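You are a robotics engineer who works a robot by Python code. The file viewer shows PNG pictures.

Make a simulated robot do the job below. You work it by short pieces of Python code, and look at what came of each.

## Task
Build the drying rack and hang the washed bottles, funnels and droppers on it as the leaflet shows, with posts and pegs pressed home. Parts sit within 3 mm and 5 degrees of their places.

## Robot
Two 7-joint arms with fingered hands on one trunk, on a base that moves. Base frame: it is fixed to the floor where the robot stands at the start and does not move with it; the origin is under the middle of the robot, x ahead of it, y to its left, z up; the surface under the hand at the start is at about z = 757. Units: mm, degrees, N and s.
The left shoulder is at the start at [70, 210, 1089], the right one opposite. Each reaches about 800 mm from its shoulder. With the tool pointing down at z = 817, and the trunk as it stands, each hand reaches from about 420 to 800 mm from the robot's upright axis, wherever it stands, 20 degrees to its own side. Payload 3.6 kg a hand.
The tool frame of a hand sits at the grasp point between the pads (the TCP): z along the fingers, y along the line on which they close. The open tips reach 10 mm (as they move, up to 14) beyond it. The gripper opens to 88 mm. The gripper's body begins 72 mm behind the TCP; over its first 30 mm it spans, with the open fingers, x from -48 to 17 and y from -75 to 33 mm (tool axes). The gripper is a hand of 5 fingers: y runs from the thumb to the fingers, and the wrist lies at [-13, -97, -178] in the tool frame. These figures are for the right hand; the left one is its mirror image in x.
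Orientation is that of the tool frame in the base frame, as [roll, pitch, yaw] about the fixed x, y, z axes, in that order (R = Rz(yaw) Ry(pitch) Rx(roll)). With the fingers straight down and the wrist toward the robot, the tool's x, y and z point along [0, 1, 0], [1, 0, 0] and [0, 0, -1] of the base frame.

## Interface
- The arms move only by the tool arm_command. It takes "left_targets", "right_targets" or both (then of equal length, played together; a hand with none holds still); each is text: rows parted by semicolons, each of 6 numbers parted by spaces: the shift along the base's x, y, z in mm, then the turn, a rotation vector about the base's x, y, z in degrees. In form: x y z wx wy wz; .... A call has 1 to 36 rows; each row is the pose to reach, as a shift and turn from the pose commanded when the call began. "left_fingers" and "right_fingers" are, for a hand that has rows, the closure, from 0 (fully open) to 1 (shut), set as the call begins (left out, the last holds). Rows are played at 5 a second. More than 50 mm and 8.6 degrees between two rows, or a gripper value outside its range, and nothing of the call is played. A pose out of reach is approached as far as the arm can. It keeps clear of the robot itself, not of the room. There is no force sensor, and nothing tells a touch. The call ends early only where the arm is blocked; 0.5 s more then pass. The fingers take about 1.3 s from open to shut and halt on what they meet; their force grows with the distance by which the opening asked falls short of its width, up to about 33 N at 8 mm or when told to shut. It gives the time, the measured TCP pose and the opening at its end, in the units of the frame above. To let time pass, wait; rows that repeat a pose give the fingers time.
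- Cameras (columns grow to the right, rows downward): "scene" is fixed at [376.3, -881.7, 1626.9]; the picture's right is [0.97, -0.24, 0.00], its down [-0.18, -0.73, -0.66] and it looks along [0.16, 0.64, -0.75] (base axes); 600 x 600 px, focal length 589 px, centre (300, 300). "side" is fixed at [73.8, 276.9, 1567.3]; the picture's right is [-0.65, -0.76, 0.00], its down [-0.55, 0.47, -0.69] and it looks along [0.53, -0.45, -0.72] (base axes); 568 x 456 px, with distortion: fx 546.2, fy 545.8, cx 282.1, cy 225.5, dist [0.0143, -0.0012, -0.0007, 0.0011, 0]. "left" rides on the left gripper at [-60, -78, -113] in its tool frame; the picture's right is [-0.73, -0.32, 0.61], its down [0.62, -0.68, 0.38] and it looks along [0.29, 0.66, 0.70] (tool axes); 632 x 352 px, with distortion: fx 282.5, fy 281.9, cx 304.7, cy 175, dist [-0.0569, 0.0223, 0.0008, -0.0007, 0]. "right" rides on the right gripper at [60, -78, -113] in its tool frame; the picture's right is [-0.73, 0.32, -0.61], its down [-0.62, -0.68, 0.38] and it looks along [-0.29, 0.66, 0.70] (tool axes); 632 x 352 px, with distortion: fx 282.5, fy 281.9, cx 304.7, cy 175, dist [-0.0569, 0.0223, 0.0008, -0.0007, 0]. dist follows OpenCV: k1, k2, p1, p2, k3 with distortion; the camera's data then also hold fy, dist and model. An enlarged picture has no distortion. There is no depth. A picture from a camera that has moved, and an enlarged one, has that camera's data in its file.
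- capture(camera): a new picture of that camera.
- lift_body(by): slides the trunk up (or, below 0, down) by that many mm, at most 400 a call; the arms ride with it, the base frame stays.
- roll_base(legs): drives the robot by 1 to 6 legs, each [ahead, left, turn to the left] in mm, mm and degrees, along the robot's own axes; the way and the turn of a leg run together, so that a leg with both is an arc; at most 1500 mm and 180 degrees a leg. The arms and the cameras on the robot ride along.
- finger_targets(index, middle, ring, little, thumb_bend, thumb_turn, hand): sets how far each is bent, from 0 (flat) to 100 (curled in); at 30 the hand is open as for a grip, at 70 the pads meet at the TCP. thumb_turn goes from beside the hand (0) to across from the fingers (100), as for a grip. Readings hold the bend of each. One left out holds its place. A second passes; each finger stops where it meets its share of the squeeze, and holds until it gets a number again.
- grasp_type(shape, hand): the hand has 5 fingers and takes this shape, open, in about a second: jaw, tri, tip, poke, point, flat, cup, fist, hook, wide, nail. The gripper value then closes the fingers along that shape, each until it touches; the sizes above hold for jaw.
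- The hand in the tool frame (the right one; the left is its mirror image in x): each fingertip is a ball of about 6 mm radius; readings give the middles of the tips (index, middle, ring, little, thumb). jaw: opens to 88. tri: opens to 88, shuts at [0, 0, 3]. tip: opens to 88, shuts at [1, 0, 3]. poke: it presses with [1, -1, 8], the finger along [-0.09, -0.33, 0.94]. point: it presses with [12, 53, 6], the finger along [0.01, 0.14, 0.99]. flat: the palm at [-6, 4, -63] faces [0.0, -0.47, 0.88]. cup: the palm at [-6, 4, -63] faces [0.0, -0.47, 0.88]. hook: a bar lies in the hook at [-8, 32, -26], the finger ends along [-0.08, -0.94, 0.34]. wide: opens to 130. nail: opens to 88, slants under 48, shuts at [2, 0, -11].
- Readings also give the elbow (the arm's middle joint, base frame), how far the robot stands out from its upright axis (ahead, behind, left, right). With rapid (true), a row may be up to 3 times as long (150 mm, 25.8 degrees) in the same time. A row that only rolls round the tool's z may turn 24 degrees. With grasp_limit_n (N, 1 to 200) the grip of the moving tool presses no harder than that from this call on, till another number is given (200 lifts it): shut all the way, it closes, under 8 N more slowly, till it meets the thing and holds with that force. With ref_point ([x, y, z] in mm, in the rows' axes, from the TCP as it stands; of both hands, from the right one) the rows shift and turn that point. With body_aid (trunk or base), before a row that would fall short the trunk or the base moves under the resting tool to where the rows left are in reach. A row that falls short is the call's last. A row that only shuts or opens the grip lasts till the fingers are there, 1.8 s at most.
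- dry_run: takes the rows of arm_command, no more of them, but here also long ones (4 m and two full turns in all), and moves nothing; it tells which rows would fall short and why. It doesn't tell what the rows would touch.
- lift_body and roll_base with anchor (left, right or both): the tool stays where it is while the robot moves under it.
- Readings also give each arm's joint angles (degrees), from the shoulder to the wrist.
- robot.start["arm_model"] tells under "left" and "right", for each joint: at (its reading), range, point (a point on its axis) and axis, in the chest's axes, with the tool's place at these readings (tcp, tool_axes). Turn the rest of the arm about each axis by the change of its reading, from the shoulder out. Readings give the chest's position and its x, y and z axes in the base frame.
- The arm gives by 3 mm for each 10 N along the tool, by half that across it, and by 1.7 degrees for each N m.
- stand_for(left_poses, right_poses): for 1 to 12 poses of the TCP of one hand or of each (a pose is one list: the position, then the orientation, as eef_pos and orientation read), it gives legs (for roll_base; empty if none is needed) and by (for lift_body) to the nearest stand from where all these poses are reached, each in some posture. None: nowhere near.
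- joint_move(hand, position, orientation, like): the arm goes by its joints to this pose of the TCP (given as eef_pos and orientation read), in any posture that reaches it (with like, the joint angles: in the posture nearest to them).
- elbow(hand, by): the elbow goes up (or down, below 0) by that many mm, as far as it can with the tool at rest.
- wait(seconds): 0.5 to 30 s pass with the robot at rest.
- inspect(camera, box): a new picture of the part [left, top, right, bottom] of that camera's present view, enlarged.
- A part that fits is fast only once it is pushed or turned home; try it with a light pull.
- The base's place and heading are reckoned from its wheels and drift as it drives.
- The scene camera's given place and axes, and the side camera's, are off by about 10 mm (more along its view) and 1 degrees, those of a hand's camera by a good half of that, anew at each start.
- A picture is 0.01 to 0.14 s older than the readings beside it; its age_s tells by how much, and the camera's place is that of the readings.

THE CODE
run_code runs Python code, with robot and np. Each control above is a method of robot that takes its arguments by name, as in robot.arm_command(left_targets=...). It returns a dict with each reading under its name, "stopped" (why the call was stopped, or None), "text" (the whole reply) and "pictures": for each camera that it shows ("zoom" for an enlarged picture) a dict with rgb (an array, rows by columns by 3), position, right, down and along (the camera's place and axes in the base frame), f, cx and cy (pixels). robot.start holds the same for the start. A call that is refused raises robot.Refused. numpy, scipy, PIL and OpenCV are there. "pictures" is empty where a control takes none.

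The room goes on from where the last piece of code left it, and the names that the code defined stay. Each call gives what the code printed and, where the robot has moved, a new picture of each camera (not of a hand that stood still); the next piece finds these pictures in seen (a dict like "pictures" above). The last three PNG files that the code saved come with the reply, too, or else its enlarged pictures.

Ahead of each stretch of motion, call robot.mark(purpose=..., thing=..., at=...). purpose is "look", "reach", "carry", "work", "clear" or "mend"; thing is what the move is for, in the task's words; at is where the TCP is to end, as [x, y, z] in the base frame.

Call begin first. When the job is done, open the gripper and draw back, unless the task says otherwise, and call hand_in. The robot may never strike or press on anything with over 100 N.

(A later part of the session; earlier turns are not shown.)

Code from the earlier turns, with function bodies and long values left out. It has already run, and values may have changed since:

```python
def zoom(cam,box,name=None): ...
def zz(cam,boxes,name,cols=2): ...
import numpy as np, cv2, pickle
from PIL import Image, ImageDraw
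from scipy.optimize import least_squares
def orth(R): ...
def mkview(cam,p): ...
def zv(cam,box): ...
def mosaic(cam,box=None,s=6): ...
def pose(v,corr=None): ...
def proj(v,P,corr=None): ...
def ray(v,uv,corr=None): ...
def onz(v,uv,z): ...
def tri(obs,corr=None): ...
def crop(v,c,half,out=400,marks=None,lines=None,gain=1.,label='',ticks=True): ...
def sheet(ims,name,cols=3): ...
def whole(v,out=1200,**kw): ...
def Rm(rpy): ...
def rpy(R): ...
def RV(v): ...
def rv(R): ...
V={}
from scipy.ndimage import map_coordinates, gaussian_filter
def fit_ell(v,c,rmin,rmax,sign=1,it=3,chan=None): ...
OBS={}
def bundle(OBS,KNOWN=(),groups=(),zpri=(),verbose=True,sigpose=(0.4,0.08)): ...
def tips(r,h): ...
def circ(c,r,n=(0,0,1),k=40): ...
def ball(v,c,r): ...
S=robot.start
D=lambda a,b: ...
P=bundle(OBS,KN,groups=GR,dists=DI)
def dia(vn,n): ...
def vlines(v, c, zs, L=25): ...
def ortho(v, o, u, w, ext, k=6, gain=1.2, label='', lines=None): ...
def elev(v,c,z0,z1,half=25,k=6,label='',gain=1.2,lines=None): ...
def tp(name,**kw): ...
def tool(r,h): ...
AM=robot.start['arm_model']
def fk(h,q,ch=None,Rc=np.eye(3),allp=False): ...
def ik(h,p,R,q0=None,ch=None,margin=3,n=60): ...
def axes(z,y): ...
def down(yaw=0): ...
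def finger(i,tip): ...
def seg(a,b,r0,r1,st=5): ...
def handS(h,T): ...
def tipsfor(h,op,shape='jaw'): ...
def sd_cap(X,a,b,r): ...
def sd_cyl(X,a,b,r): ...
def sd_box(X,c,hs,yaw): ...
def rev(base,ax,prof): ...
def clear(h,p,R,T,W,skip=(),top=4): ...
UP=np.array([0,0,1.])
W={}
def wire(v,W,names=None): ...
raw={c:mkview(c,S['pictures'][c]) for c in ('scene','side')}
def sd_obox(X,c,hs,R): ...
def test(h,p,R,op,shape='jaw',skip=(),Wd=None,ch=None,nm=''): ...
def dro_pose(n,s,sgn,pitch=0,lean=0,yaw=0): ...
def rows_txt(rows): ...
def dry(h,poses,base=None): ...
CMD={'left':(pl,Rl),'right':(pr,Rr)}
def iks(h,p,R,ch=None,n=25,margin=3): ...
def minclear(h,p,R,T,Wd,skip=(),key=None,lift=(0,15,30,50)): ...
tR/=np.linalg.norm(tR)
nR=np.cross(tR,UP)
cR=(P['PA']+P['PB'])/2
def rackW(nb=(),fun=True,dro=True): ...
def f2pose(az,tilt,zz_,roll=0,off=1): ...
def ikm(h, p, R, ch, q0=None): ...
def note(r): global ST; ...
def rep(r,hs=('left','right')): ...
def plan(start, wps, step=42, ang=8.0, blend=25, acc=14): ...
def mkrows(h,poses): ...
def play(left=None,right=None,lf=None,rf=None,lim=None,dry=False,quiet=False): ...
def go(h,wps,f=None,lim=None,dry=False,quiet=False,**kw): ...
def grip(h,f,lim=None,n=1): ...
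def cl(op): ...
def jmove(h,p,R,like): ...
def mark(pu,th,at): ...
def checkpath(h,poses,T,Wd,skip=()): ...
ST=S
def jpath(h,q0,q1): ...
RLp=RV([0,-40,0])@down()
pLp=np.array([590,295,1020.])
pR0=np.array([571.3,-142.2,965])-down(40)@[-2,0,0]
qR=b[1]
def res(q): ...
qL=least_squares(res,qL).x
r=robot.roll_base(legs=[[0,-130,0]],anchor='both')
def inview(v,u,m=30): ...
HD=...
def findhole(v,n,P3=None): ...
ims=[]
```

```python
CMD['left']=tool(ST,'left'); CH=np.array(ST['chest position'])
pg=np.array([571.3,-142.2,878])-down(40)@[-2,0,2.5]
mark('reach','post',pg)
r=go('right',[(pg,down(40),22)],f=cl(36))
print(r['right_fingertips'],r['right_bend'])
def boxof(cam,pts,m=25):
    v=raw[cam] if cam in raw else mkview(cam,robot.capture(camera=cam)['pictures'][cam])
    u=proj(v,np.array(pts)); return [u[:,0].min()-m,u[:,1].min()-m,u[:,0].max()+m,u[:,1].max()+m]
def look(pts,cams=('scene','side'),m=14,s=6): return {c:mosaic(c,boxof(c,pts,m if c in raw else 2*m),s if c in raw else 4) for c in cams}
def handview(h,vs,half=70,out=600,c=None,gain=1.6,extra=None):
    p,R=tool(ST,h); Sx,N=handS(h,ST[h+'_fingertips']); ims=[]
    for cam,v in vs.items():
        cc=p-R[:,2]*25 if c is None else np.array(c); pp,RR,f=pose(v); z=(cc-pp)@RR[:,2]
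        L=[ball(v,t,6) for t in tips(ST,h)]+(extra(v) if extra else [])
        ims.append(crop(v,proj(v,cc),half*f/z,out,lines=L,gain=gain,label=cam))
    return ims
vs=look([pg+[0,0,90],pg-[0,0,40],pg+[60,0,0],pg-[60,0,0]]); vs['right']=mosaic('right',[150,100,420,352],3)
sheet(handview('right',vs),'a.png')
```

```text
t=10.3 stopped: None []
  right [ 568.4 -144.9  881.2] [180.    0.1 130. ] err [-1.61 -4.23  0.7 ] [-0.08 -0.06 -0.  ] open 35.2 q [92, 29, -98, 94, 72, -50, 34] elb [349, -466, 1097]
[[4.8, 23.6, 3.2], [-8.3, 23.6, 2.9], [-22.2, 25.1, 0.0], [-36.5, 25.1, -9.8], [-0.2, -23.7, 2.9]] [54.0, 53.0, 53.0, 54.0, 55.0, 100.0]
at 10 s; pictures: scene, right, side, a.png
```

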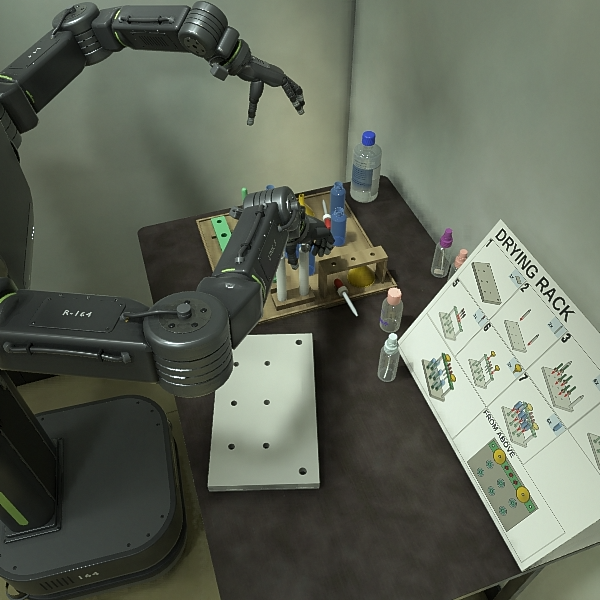

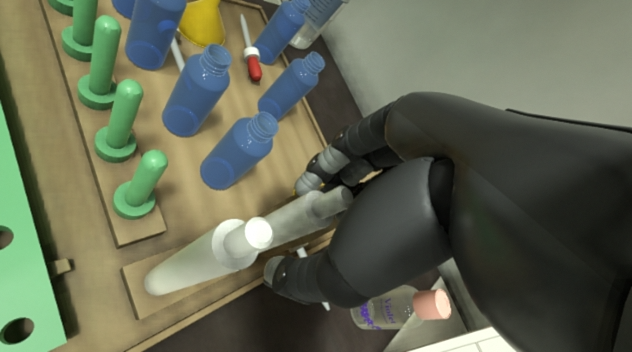

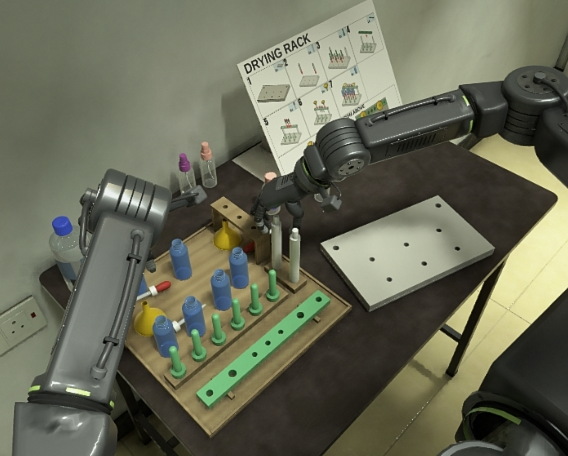

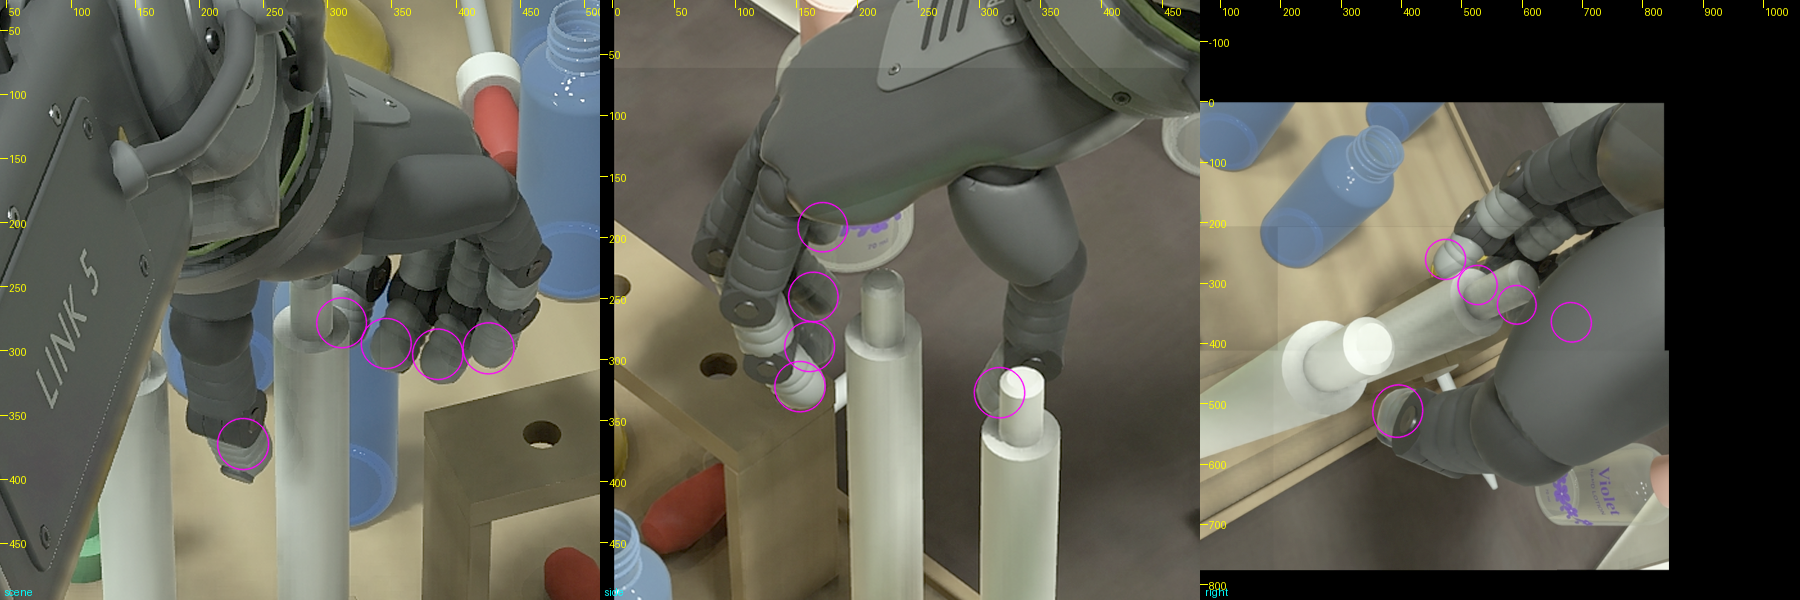

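```python
print(ST['text'])
V['r3']=mosaic('right',[0,0,400,352],4)
for n in ['r1','r2']:
    u=proj(V['r3'],P[n])
    if inview(V['r3'],u): c,E=findhole(V['r3'],n); print(n,c-u)
Image.fromarray(whole(V['r3'],1200,lines=wire(V['r3'],W,['pa','pb','b3','b4','g6','g5','rail','d1']))).save('a.png')
```

```text
time: 10.3
left_eef_pos: [581.2, 110.1, 1018.9]
left_orientation: [174.0, 5.2, 88.9]
left_opening: 87.7
left_shape: jaw
left_bend: [30.0, 30.0, 30.0, 30.0, 30.0, 97.0]
left_fingertips: [[-5.0, 48.7, 1.9], [8.7, 49.5, 3.4], [23.7, 50.0, -0.1], [35.5, 48.4, -16.1], [0.0, -49.9, 1.5]]
left_joint angles: [99.0, 59.6, -84.2, 105.4, 69.6, -68.8, 50.4]
left_elbow: [245.6, 326.5, 1121.8]
right_eef_pos: [568.4, -144.9, 881.2]
right_orientation: [180.0, 0.1, 130.0]
right_opening: 35.2
right_shape: jaw
right_bend: [54.0, 53.0, 53.0, 54.0, 55.0, 100.0]
right_fingertips: [[4.8, 23.6, 3.2], [-8.3, 23.6, 2.9], [-22.2, 25.1, 0.0], [-36.5, 25.1, -9.8], [-0.2, -23.7, 2.9]]
right_joint angles: [92.3, 28.8, -98.5, 94.3, 71.7, -49.7, 33.5]
right_elbow: [348.8, -465.8, 1097.1]
right joints allow a turn about the tool's z of: [110.0, -80.0]
trunk travel left (down, up): [-623.0, 317.0]
robot x, y, heading: [1.9, -131.0, -0.3]
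stands out: [642.0, 267.0, 529.0, 399.0]
chest position: [1.7, -131.0, 1090.6]
chest axes: [[1.0, -0.0034, -0.0032], [0.0033, 1.0, -0.0007], [0.0032, 0.0007, 1.0]]
r1 [12.22 -3.66]
at 10 s; pictures: a.png
```

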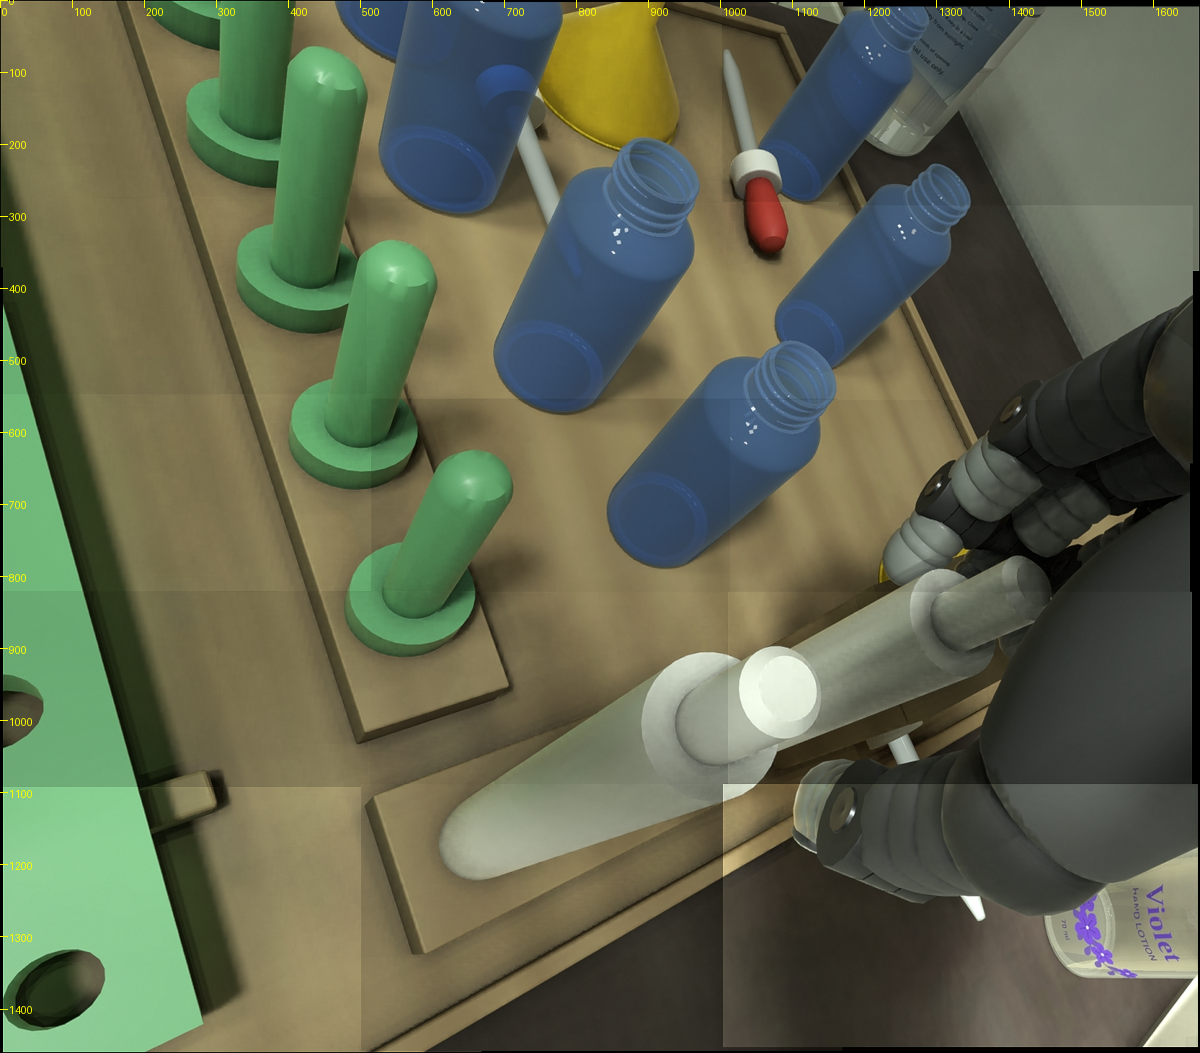

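```python
def wire(v,W,names=None):
    Ls=[]
    for n,L in W.items():
        if names and n not in names: continue
        for f,a in L:
            if f.__name__=='sd_cyl': 
                d=np.array(a[1])-a[0]; Ls+= [proj(v,circ(a[0],a[2],d)),proj(v,circ(a[1],a[2],d))]
            elif f.__name__=='sd_box' and n!='table':
                C=np.array([[-1,-1],[1,-1],[1,1],[-1,1],[-1,-1]])
                for s in(-1,1): Ls.append(proj(v,np.array(a[0])+(np.c_[C,s*np.ones(5)]*a[1])@RV([0,0,a[2]]).T))
    return Ls
CMD['right']=(tool(ST,'right')[0],down(40))
r=play(right=[(pg,down(40))])
r=grip('right',1); print(r['right_fingertips'],r['right_bend'])
mark('carry','post',P['PB']+[0,0,100])
r=go('right',[(pg+[0,0,16],down(40),7,0),(pg+[0,0,32],down(40),14)]); print(r['right_fingertips'])
vs=look([pg+[0,0,90],pg-[0,0,110],pg+[50,0,0],pg-[50,0,0]]); vs['right']=mosaic('right',[100,100,420,352],4)
sheet(handview('right',vs,95,c=pg-[0,0,20]),'a.png')
```

```text
t=11.0 stopped: None []
  right [ 571.6 -140.7  879.4] [-179.9    0.1  130. ] err [ 1.59 -0.03 -1.1 ] [-0.14  0.01 -0.  ] open 35.2 q [92, 28, -98, 93, 72, -50, 33] elb [352, -463, 1098]
t=13.0 stopped: None []
  right [ 571.7 -141.1  879.3] [180.    0.1 130. ] err [ 1.69 -0.43 -1.2 ] [-0.08 -0.06 -0.  ] open 7.9 q [92, 28, -98, 93, 72, -50, 33] elb [352, -463, 1098]
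[[0.8, 12.6, 2.5], [-10.8, 10.6, 3.0], [-22.9, 4.8, 0.1], [-36.3, 7.3, -10.4], [3.1, -8.6, 2.6]] [63.0, 66.0, 70.0, 70.0, 66.0, 100.0]
t=14.6 stopped: None []
  right [ 570.8 -139.9  913.2] [180.    0.1 130. ] err [0.79 0.77 0.7 ] [-0.08 -0.06 -0.  ] open 7.6 q [95, 28, -96, 94, 75, -53, 32] elb [353, -462, 1111]
[[5.0, -0.2, -0.4], [-5.6, 17.1, 4.6], [-22.9, 4.8, 0.1], [-36.3, 7.3, -10.4], [-10.3, -6.7, -1.2]]
at 15 s; pictures: scene, right, side, a.png
```

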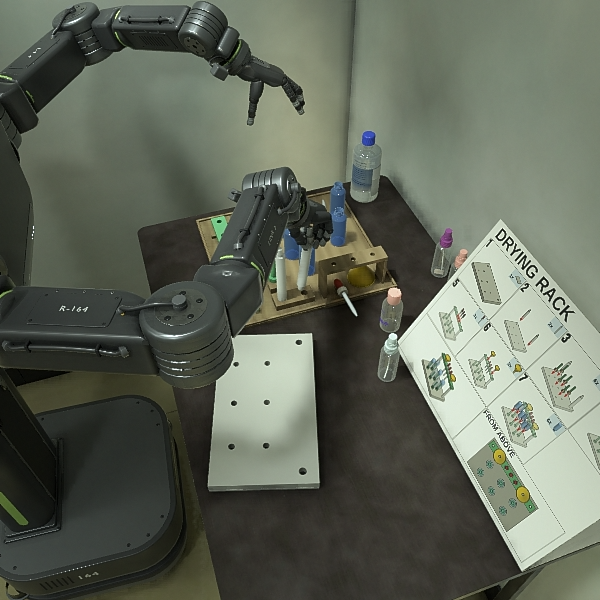

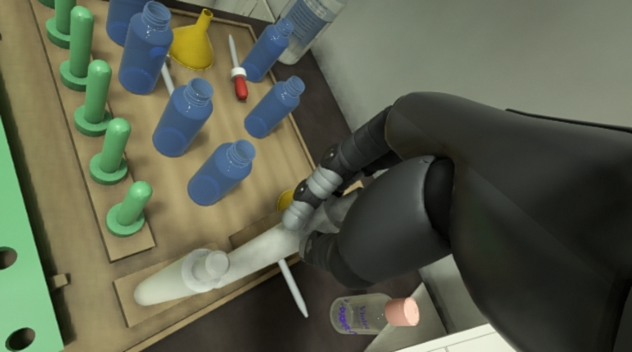

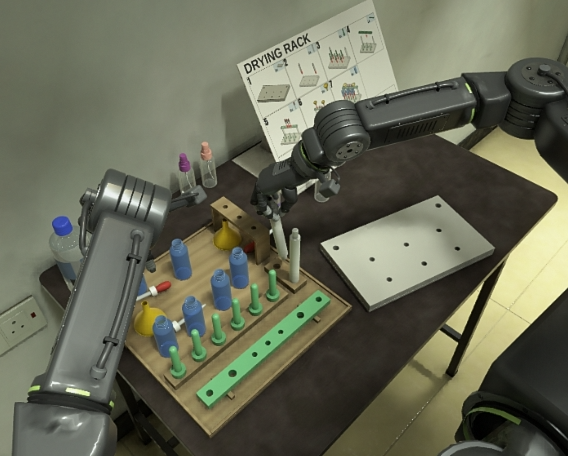

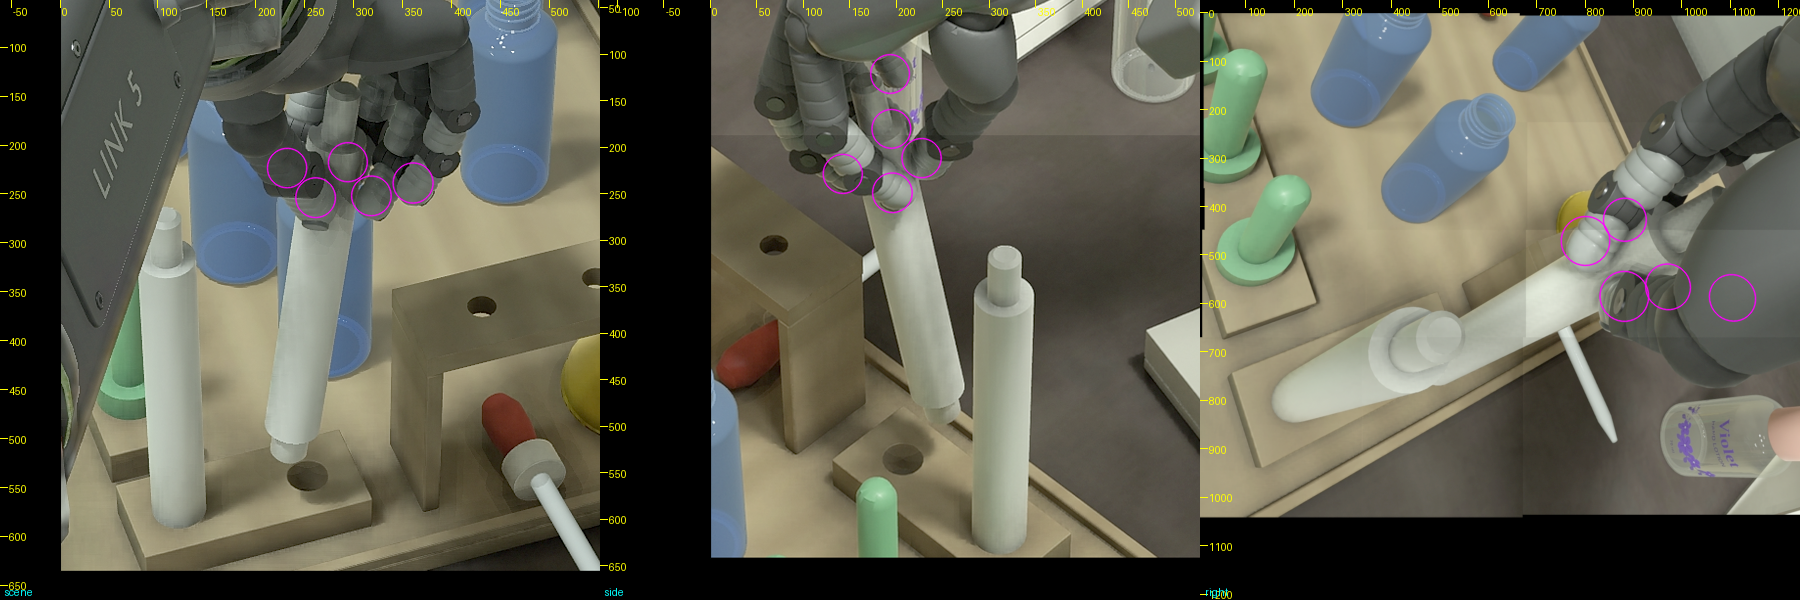

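```python
lib6=r'''
# outlines: segs (s0,s1,r0,r1); rims (s,r,side) side=-1: edge of a face that looks toward -axis, +1 toward +axis
SH={'post':dict(segs=[(0,116,9,9),(-11,0,6,6),(116,133,5,5)],rims=[(0,9,-1),(116,9,1),(-11,6,-1),(133,5,1)]),
'peg':dict(segs=[(0,10,12,12),(10,66,6.2,6.2),(-11,0,5,5)],rims=[(0,12,-1),(10,12,1),(-11,5,-1)]),
'dro':dict(segs=[(0,12,1.5,3.55),(12,61,3.55,3.55),(61,71,10,10),(72,86,6.2,7.9)],rims=[(61,10,-1),(71,10,1),(0,1.5,-1)]),
'bot':dict(segs=[(3,70,16.3,16.3),(76,88,9.3,9.3)],rims=[(89,8.9,1),(2,16.3,-1)]),
'fun':dict(segs=[(36,57.5,6,5.2),(14,33,24,8)],rims=[(0.5,28.2,-1),(57.5,5.2,1)])}
def solid(sh,X,o,a):
    s=(X-o)@a; r=np.linalg.norm(X-o-s[...,None]*a,axis=-1); m=np.zeros(s.shape,bool)
    for s0,s1,r0,r1 in sh['segs']: m|=(s>s0)&(s<s1)&(r<r0+(r1-r0)*(s-s0)/(s1-s0)-0.25)
    return m
def outline(sh,v,o,a,srange=(-1e9,1e9)):
    cam=pose(v)[0]; X=[];Tn=[]
    w=cam-o; wz=w@a; e1=w-wz*a; D=np.linalg.norm(e1); e1/=D; e2=np.cross(a,e1)
    for s0,s1,r0,r1 in sh['segs']:
        k=(r1-r0)/(s1-s0); c=(r0+k*(wz-s0))/D
        if abs(c)>=1: continue
        for sg in(-1,1):
            n=e1*c+e2*sg*np.sqrt(1-c*c)
            for s in np.arange(s0+1,s1-0.5,1.5): X.append(o+a*s+n*(r0+k*(s-s0))); Tn.append(a+k*n)
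    for s,r,sd in sh['rims']:
        for t in np.linspace(0,2*np.pi,max(10,int(r*3.5)),endpoint=False): X.append(o+a*s+r*(e1*np.cos(t)+e2*np.sin(t))); Tn.append(-e1*np.sin(t)+e2*np.cos(t))
    X=np.array(X);Tn=np.array(Tn); d=cam-X; d/=np.linalg.norm(d,axis=1)[:,None]
    vis=~solid(sh,X[:,None]+d[:,None]*np.arange(1,90,1.)[None,:,None],o,a).any(1)
    s=(X-o)@a; vis&=(s>=srange[0])&(s<=srange[1])
    return X[vis],Tn[vis]
def occl(v,X,OC):
    if OC is None or len(OC)==0: return np.zeros(len(X),bool)
    cam=pose(v)[0]; d=X-cam; L=np.linalg.norm(d,axis=1); d=d/L[:,None]; c=OC[:,:3]-cam
    OK=np.linalg.norm(c,axis=1)>OC[:,3]+12
    t=d@c.T; dist2=(c*c).sum(1)[None]-t*t
    return ((dist2<(OC[:,3]+1)**2)&(t<L[:,None])&(t>0)&OK[None]).any(1)
def robotS(hs=('left','right')):
    out=[]
    for h in hs:
        p,R=tool(ST,h); Sx,_=handS(h,ST[h+'_fingertips']); out.append(np.c_[Sx[:,:3]@R.T+p,Sx[:,3]])
        out.append(seg(np.array(ST[h+'_elbow']),p+R@[13 if h=='left' else -13,-97,-178],52,45,25))
    return np.concatenate(out)
def edges(v,X,Tn,rng_mm):
    if 'g' not in v: v['g']=gaussian_filter(v['rgb'].astype(np.float32),(0.9,0.9,0))
    u=proj(v,X); t=proj(v,X+Tn*0.1)-u; t/=np.linalg.norm(t,axis=1)[:,None]+1e-9; n=np.c_[-t[:,1],t[:,0]]
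    p,R,f=pose(v); sc=f/((X-p)@R[:,2]); rg=np.maximum(2.0,rng_mm*sc); ks=np.linspace(-1,1,41)
    Q=u[:,None]+n[:,None]*(rg[:,None]*ks)[...,None]
    pr=sum(np.stack([map_coordinates(v['g'][...,c],[Q[...,1]-0.5+t[:,1:2]*j,Q[...,0]-0.5+t[:,0:1]*j],order=1,mode='nearest') for c in range(3)],-1) for j in(-1.5,0,1.5))/3
    g=np.linalg.norm(np.gradient(pr,axis=1),axis=2)/(rg[:,None]/20)
    pk=np.zeros_like(g); pk[:,1:-1]=g[:,1:-1]*((g[:,1:-1]>=g[:,2:])&(g[:,1:-1]>=g[:,:-2]))
    j=(np.sqrt(pk)*np.exp(-ks**2*0.8)).argmax(1); i=np.arange(len(j)); gm=pk[i,j]; j=np.clip(j,1,39)
    den=g[i,j-1]-2*g[i,j]+g[i,j+1]; dj=np.clip(np.where(np.abs(den)>1e-6,0.5*(g[i,j-1]-g[i,j+1])/np.where(den==0,1,den),0),-.5,.5)
    e=u+n*(rg*(ks[j]+dj/20))[:,None]; H,Wd=v['rgb'].shape[:2]
    ok=(gm>2.5)&(u[:,0]>4)&(u[:,1]>4)&(u[:,0]<Wd-4)&(u[:,1]<H-4)
    return e,n,sc,ok
def fitrev(sh,vs,o,a,srange=(-1e9,1e9),rngs=(3,2,1.2,0.8,0.6),OC='auto',wts=None,verbose=True,prior=(10,10)):
    sh=SH[sh] if isinstance(sh,str) else sh; o=np.array(o,float); a=np.array(a,float); a/=np.linalg.norm(a); o0=o.copy(); a0=a.copy()
    if isinstance(OC,str): OC=robotS()
    for rg in rngs:
        D=[]
        for k,v in vs.items():
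            X,Tn=outline(sh,v,o,a,srange)
            if len(X)==0: continue
            m=~occl(v,X,OC); X,Tn=X[m],Tn[m]
            if len(X)==0: continue
            e,n,sc,ok=edges(v,X,Tn,rg); D.append((v,X[ok],e[ok],n[ok],sc[ok],(wts or {}).get(k,1 if v['cam'] in('scene','side') else 0.5),k))
        b1=np.cross(a,[1,0,0] if abs(a[0])<.9 else [0,1,0]); b1/=np.linalg.norm(b1); b2=np.cross(a,b1)
        def res(x,sep=False):
            R=RV(b1*x[3]+b2*x[4]); r=[w*((proj(v,(X-o)@R.T+o+x[:3])-e)*n).sum(1)/sc for v,X,e,n,sc,w,k in D]
            if sep: return r
            return np.concatenate(r+[(o+x[:3]-o0)/prior[0]*0.2,np.degrees(R@a-a0)/prior[1]*0.2])
        s=least_squares(res,np.zeros(5),loss='cauchy',f_scale=max(0.15,rg/5)); x=s.x; rr=res(x,True)
        o=o+x[:3]; a=RV(b1*x[3]+b2*x[4])@a
    if verbose:
        C=np.linalg.pinv(s.jac.T@s.jac)*0.2**2
        print('fit o',o,'a',np.round(a,4).tolist(),'tilt %.2f'%np.degrees(np.arccos(min(1,abs(a[2])))),'sd',np.sqrt(np.diag(C)),{d[6]:(len(r),round(float(np.mean(np.abs(r/d[5])<0.3)),2) if len(r) else 0) for d,r in zip(D,rr)})
    return o,a
def showfit(sh,vs,o,a,half=70,out=600,c=None,gain=1.3,extra=None):
    shd=SH[sh] if isinstance(sh,str) else sh; ims=[]; OC=robotS()
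    cc=o+a*np.mean([min(s[0] for s in shd['segs']),max(s[1] for s in shd['segs'])]) if c is None else np.array(c,float)
    for k,v in vs.items():
        X,Tn=outline(shd,v,o,a); m=~occl(v,X,OC)
        L=[(proj(v,np.array([x-t*0.3,x+t*0.3])),(255,0,255) if mm else (0,160,255)) for x,t,mm in zip(X,Tn,m)]+(extra(v) if extra else [])
        pp,RR,f=pose(v); z=(cc-pp)@RR[:,2]
        ims.append(crop(v,proj(v,cc),half*f/z,out,lines=L,gain=gain,label=k))
    return ims
def inhand(h,o,a):
    p,R=tool(ST,h); return R.T@(o-p),R.T@a
def align(a,b):
    c=np.cross(a,b); s=np.linalg.norm(c); return np.eye(3) if s<1e-9 else RV(c/s*np.degrees(np.arctan2(s,a@b)))
'''
open('lib6.py','w').write(lib6); exec(lib6)
def fromcrop(v,cc,half,out,xy):
    pp,RR,f=pose(v); z=(cc-pp)@RR[:,2]; hp=half*f/z; return proj(v,cc)-hp+np.array(xy)*2*hp/out
cc=pg-[0,0,20]
top,e=tri([(vs['scene'],fromcrop(vs['scene'],cc,95,600,(341,92))),(vs['side'],fromcrop(vs['side'],cc,95,600,(268,90)))])
bot,e2=tri([(vs['scene'],fromcrop(vs['scene'],cc,95,600,(289,452))),(vs['side'],fromcrop(vs['side'],cc,95,600,(344,412)))]); print(top,e,bot,e2,np.linalg.norm(top-bot))
a=(top-bot)/np.linalg.norm(top-bot)
o,a=fitrev('post',vs,bot+a*12,a); print(inhand('right',o,a))
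sheet(showfit('post',vs,o,a,80),'a.png'); sheet(showfit('post',vs,o,a,22,c=o),'b.png')
```

```text
[ 583.03 -139.91  943.47] [0.53, 0.53] [ 562.69 -152.49  803.78] [0.23, 0.23] 141.7243894920684
fit o [ 564.27 -151.42  813.93] a [0.1509, 0.0803, 0.9853] tilt 9.84 sd [0.03 0.04 0.07 0.02 0.03] {'scene': (203, 0.93), 'side': (199, 0.9), 'right': (139, 0.95)}
(array([ -4.45, -12.4 ,  99.27]), array([-0.04,  0.17, -0.99]))
at 15 s; pictures: a.png, b.png
```

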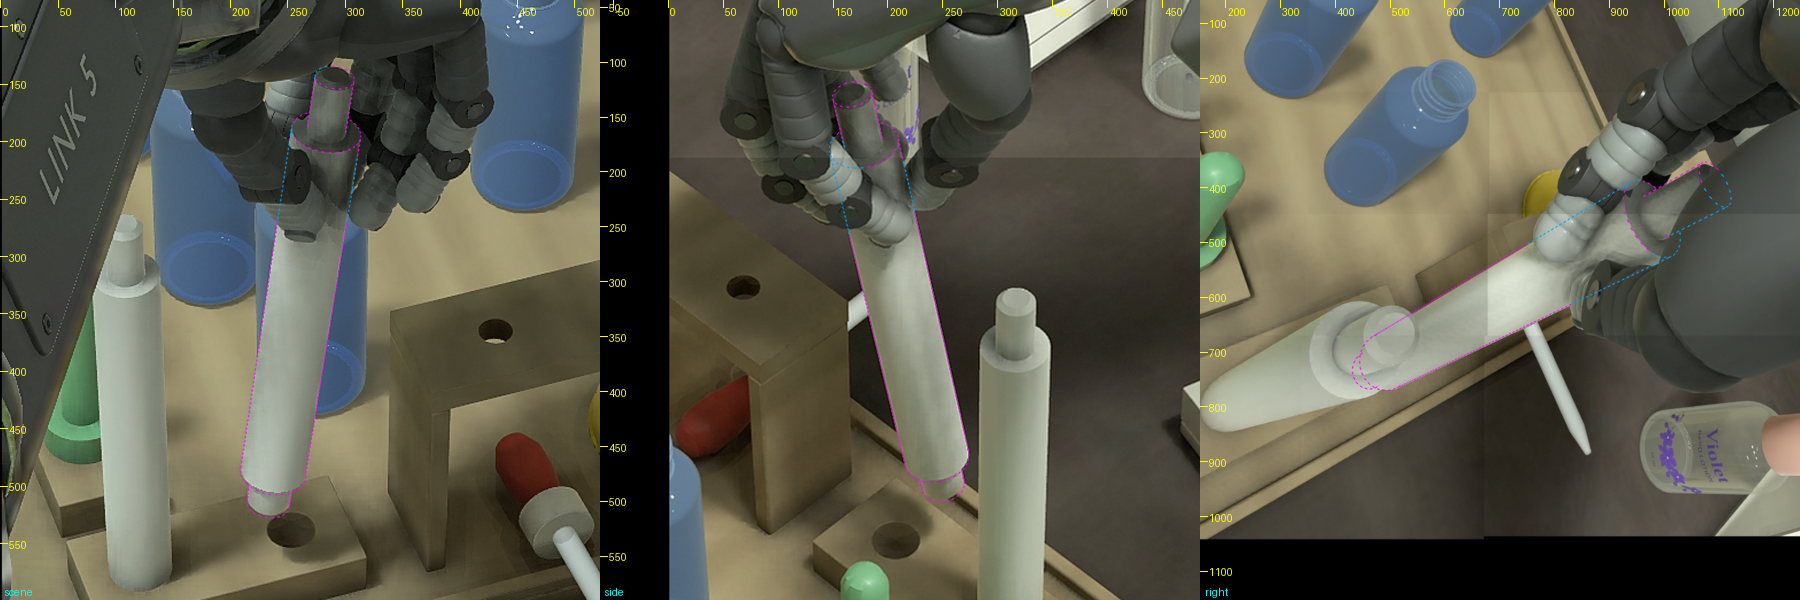

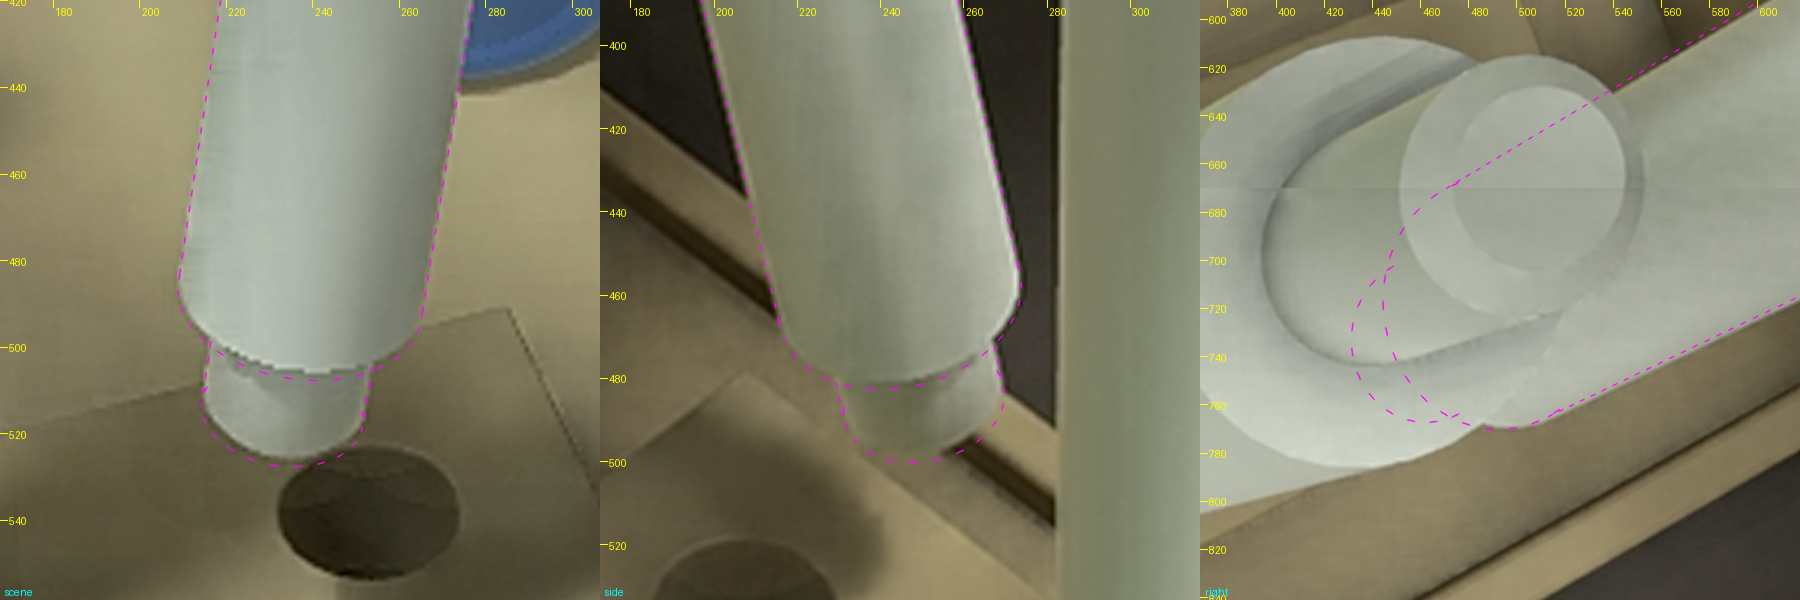

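```python
def place_pose(ih,o,a,Rpref):
    R=align(Rpref@ih[1],np.array(a,float))@Rpref; return np.array(o,float)-R@ih[0],R
IH=inhand('right',o,a)
pT,RT=place_pose(IH,P['PB']+[0,0,18],UP,down(5))
p0,R0=CMD['right']
wps=[(p0+[-3,-70,4],RV(rv(RT@R0.T)*0.2)@R0),(pT+[0,0,14],RT,42,12),(pT,RT,10)]
poses=plan(CMD['right'],wps); print(checkpath('right',poses,ST['right_fingertips'],W,['pb']),min((p+R@(IH[0]-12*IH[1]))[2] for p,R in poses))
play(right=poses,dry=True)
mark('carry','post',pT-[0,0,18])
r=play(right=poses); print(r['right_fingertips'])
def pred(h,ih):
    p,R=tool(ST,h); return p+R@ih[0],R@ih[1]
def seeobj(h,sh,ih,s0,s1,cams=None,**kw):
    o,a=pred(h,ih); vs=look([o+a*s0,o+a*s1],cams or ('scene','side',h))
    o2,a2=fitrev(sh,vs,o,a,**kw); print(' moved in hand',o2-o,np.degrees(np.arccos(min(1,a@a2))).round(2)); return vs,o2,a2
vs,o,a=seeobj('right','post',IH,-25,135)
print('tip-hole',o-12*a-P['PB'])
hole=lambda n:(lambda v:[(proj(v,circ(P[n],HD[n]/2)),(0,255,0))])
sheet(showfit('post',vs,o,a,85,extra=hole('PB')),'a.png'); sheet(showfit('post',vs,o,a,22,c=o-8*a,extra=hole('PB')),'b.png')
```

```text
((28.8, 'pa', 'indextip'), 0) 784.9079789170356
13 rows; ['every row is in reach']
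t=18.4 stopped: None []
  right [ 470.4 -494.2  897.2] [170.5   2.2  94.8] err [-0.29  0.08  0.58] [-0.08  0.13 -0.03] open 0.0 q [91, 91, -98, 126, 54, -47, 43] elb [90, -648, 1088]
[[5.2, -4.2, -1.0], [-8.9, -5.8, -1.3], [-22.5, 1.9, -0.3], [-35.8, 3.7, -9.8], [-0.5, 18.7, -8.3]]
fit o [ 475.26 -502.23  797.75] a [-0.0055, 0.0006, 1.0] tilt 0.32 sd [0.11 0.12 0.14 0.09 0.1 ] {'scene': (18, 0.67), 'side': (21, 0.67), 'right': (18, 0.72)}
 moved in hand [ 0.03 -0.12  0.26] 0.45
tip-hole [-0.42 -0.18  6.84]
at 18 s; pictures: scene, right, side, a.png, b.png
```

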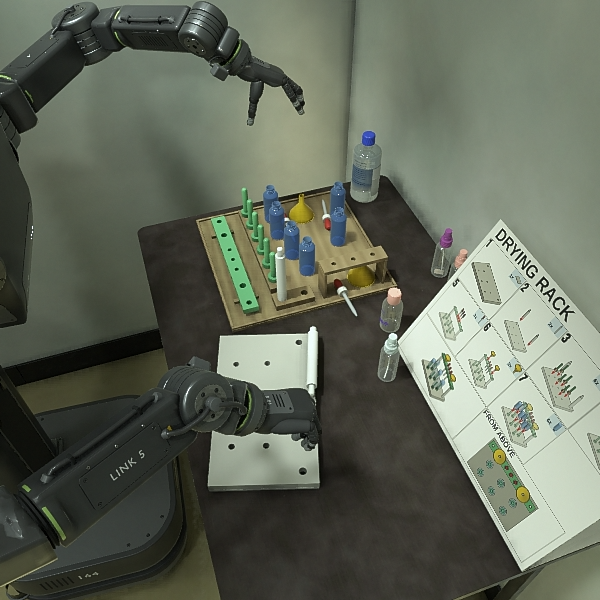

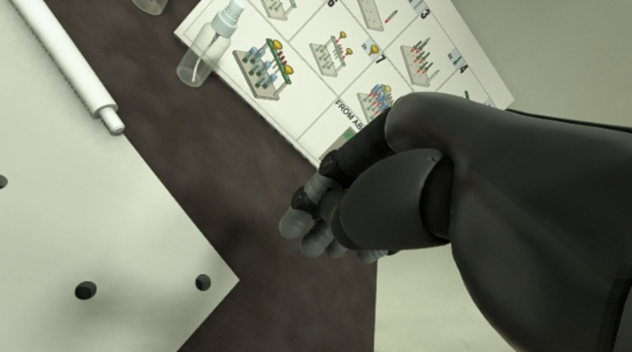

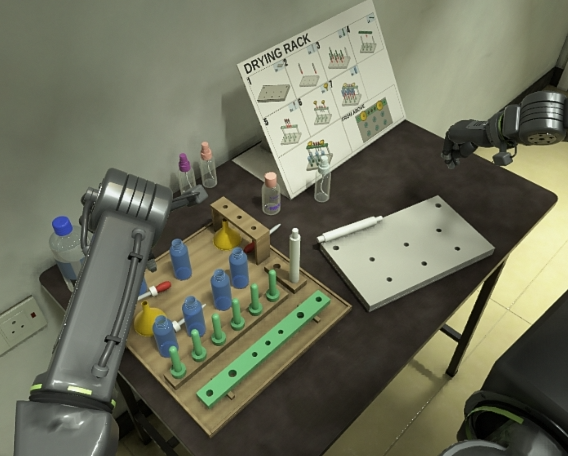

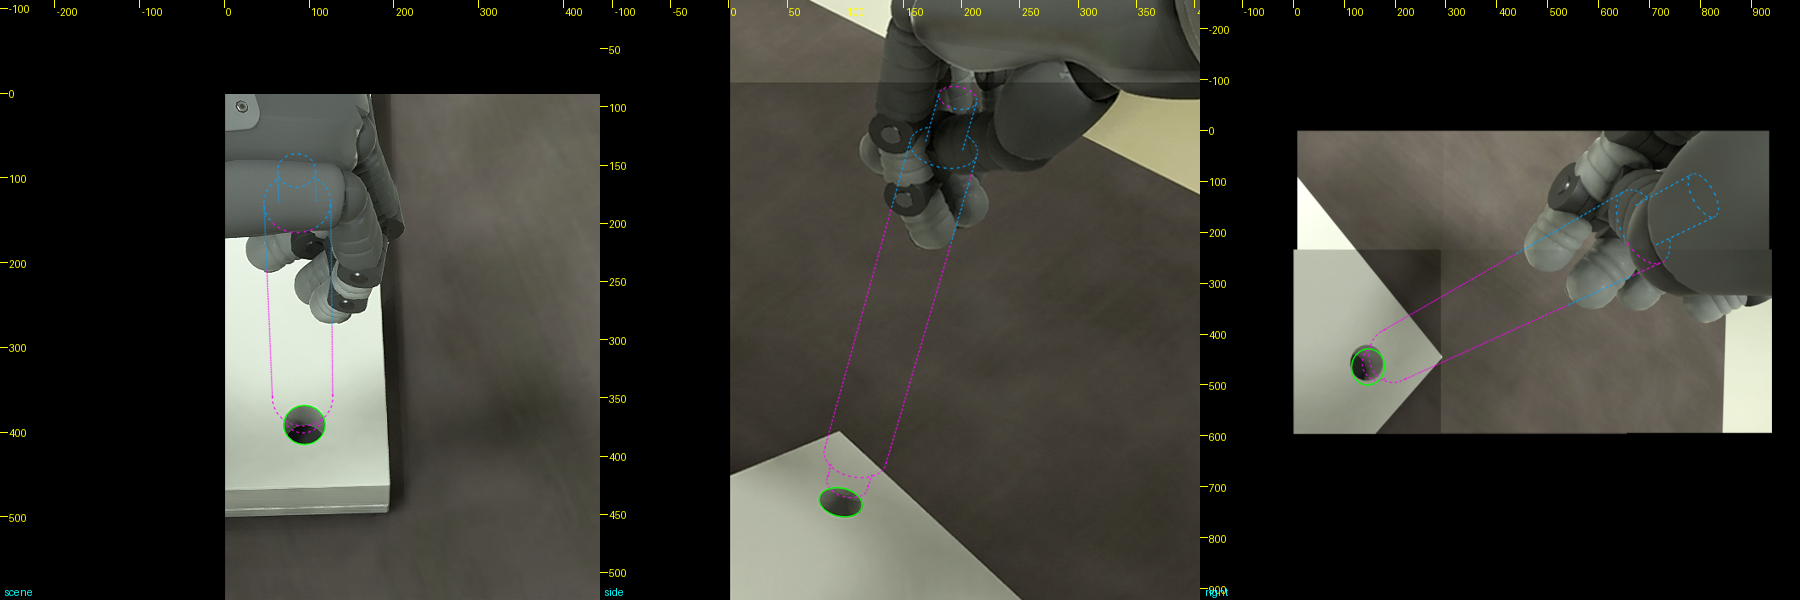

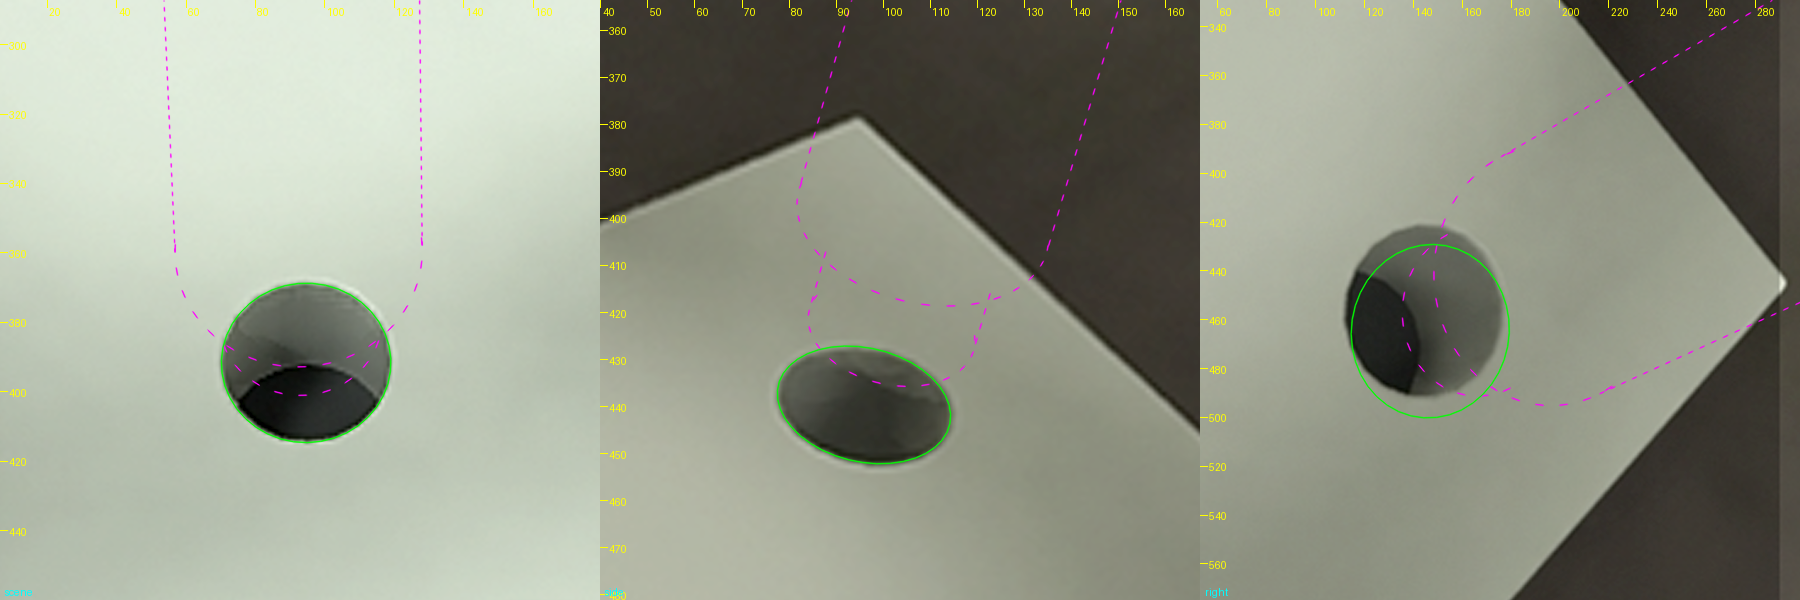

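```python
vs={'scene':mosaic('scene',[270,300,360,410]),'side':mosaic('side',[300,195,400,265]),'right':mosaic('right',[0,0,200,200],4)}
t1,e=tri([(raw['scene'],(313,328)),(raw['side'],(318,240))]); t2,e2=tri([(raw['scene'],(311.5,397)),(raw['side'],(383,218))]); print(t1,e,t2,e2)
a=(t2-t1)/np.linalg.norm(t2-t1)
SH['post']=dict(segs=[(0,115.5,9,9),(-11,0,6,6),(115.5,132.5,5,5)],rims=[(0,9,-1),(115.5,9,1),(-11,6,-1),(132.5,5,1)])
o,a=fitrev('post',vs,t1+a*12,a,rngs=(5,3,2,1,0.6))
sheet(showfit('post',vs,o,a,90,extra=lambda v:wire(v,W,['plate'])),'a.png')
sheet(showfit('post',vs,o,a,25,500,c=o)+showfit('post',vs,o,a,25,500,c=o+120*a),'b.png')
print('rack coords',(o-cR)@nR,(o-cR)@tR,(o+116*a-cR)@nR,(o+116*a-cR)@tR,'edge',(P['c2']-cR)@nR,(P['c3']-cR)@nR)
for n in ['PB','h6','h3','h5']:
    for k in ('scene','side'):
        v=look([P[n]],(k,))[k]; c,E=findhole(v,n); print(n,k,c-proj(v,P[n]))
print(ST['text'])
```

```text
[ 563.05 -240.14  788.82] [0.02, 0.02] [ 521.81 -381.56  787.05] [0.36, 0.36]
fit o [ 560.35 -251.17  787.92] a [-0.2834, -0.959, 0.0025] tilt 89.85 sd [0.03 0.06 0.06 0.02 0.04] {'scene': (229, 0.97), 'side': (255, 0.93), 'right': (186, 0.23)}
rack coords 26.41679454467853 138.44297413832058 19.230859367173554 22.666141449577836 edge 24.693516551429898 24.67041015783337
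PB scene [ 0.14 -0.14]
PB side [0.26 0.2 ]
h6 scene [-0.11 -0.29]
h6 side [0.01 0.19]
h3 scene [-0.09 -0.15]
h3 side [0.   0.12]
h5 scene [-3.83 -0.06]
h5 side [-0.09  0.28]
time: 18.4
left_eef_pos: [580.3, 109.7, 1019.7]
left_orientation: [174.1, 5.1, 88.8]
left_opening: 87.7
left_shape: jaw
left_bend: [30.0, 30.0, 30.0, 30.0, 30.0, 97.0]
left_fingertips: [[-5.0, 48.7, 1.9], [8.7, 49.5, 3.4], [23.7, 50.0, -0.1], [35.5, 48.4, -16.1], [0.0, -49.9, 1.5]]
left_joint angles: [98.8, 59.5, -84.3, 105.2, 69.5, -68.6, 50.4]
left_elbow: [250.4, 327.4, 1123.1]
right_eef_pos: [470.4, -494.2, 897.2]
right_orientation: [170.5, 2.2, 94.8]
right_opening: 0.0
right_shape: jaw
right_bend: [74.0, 75.0, 71.0, 71.0, 79.0, 100.0]
right_fingertips: [[5.2, -4.2, -1.0], [-8.9, -5.8, -1.3], [-22.5, 1.9, -0.3], [-35.8, 3.7, -9.8], [-0.5, 18.7, -8.3]]
right_joint angles: [90.9, 91.4, -97.9, 125.6, 54.4, -46.8, 42.6]
right_elbow: [89.6, -648.3, 1088.4]
right joints allow a turn about the tool's z of: [40.0, -120.0]
trunk travel left (down, up): [-627.0, 313.0]
robot x, y, heading: [1.9, -131.0, -0.3]
stands out: [642.0, 267.0, 527.0, 583.0]
chest position: [1.1, -133.0, 1092.9]
chest axes: [[1.0, -0.0034, -0.0022], [0.0034, 1.0, 0.0004], [0.0022, -0.0004, 1.0]]
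at 18 s; pictures: a.png, b.png
```

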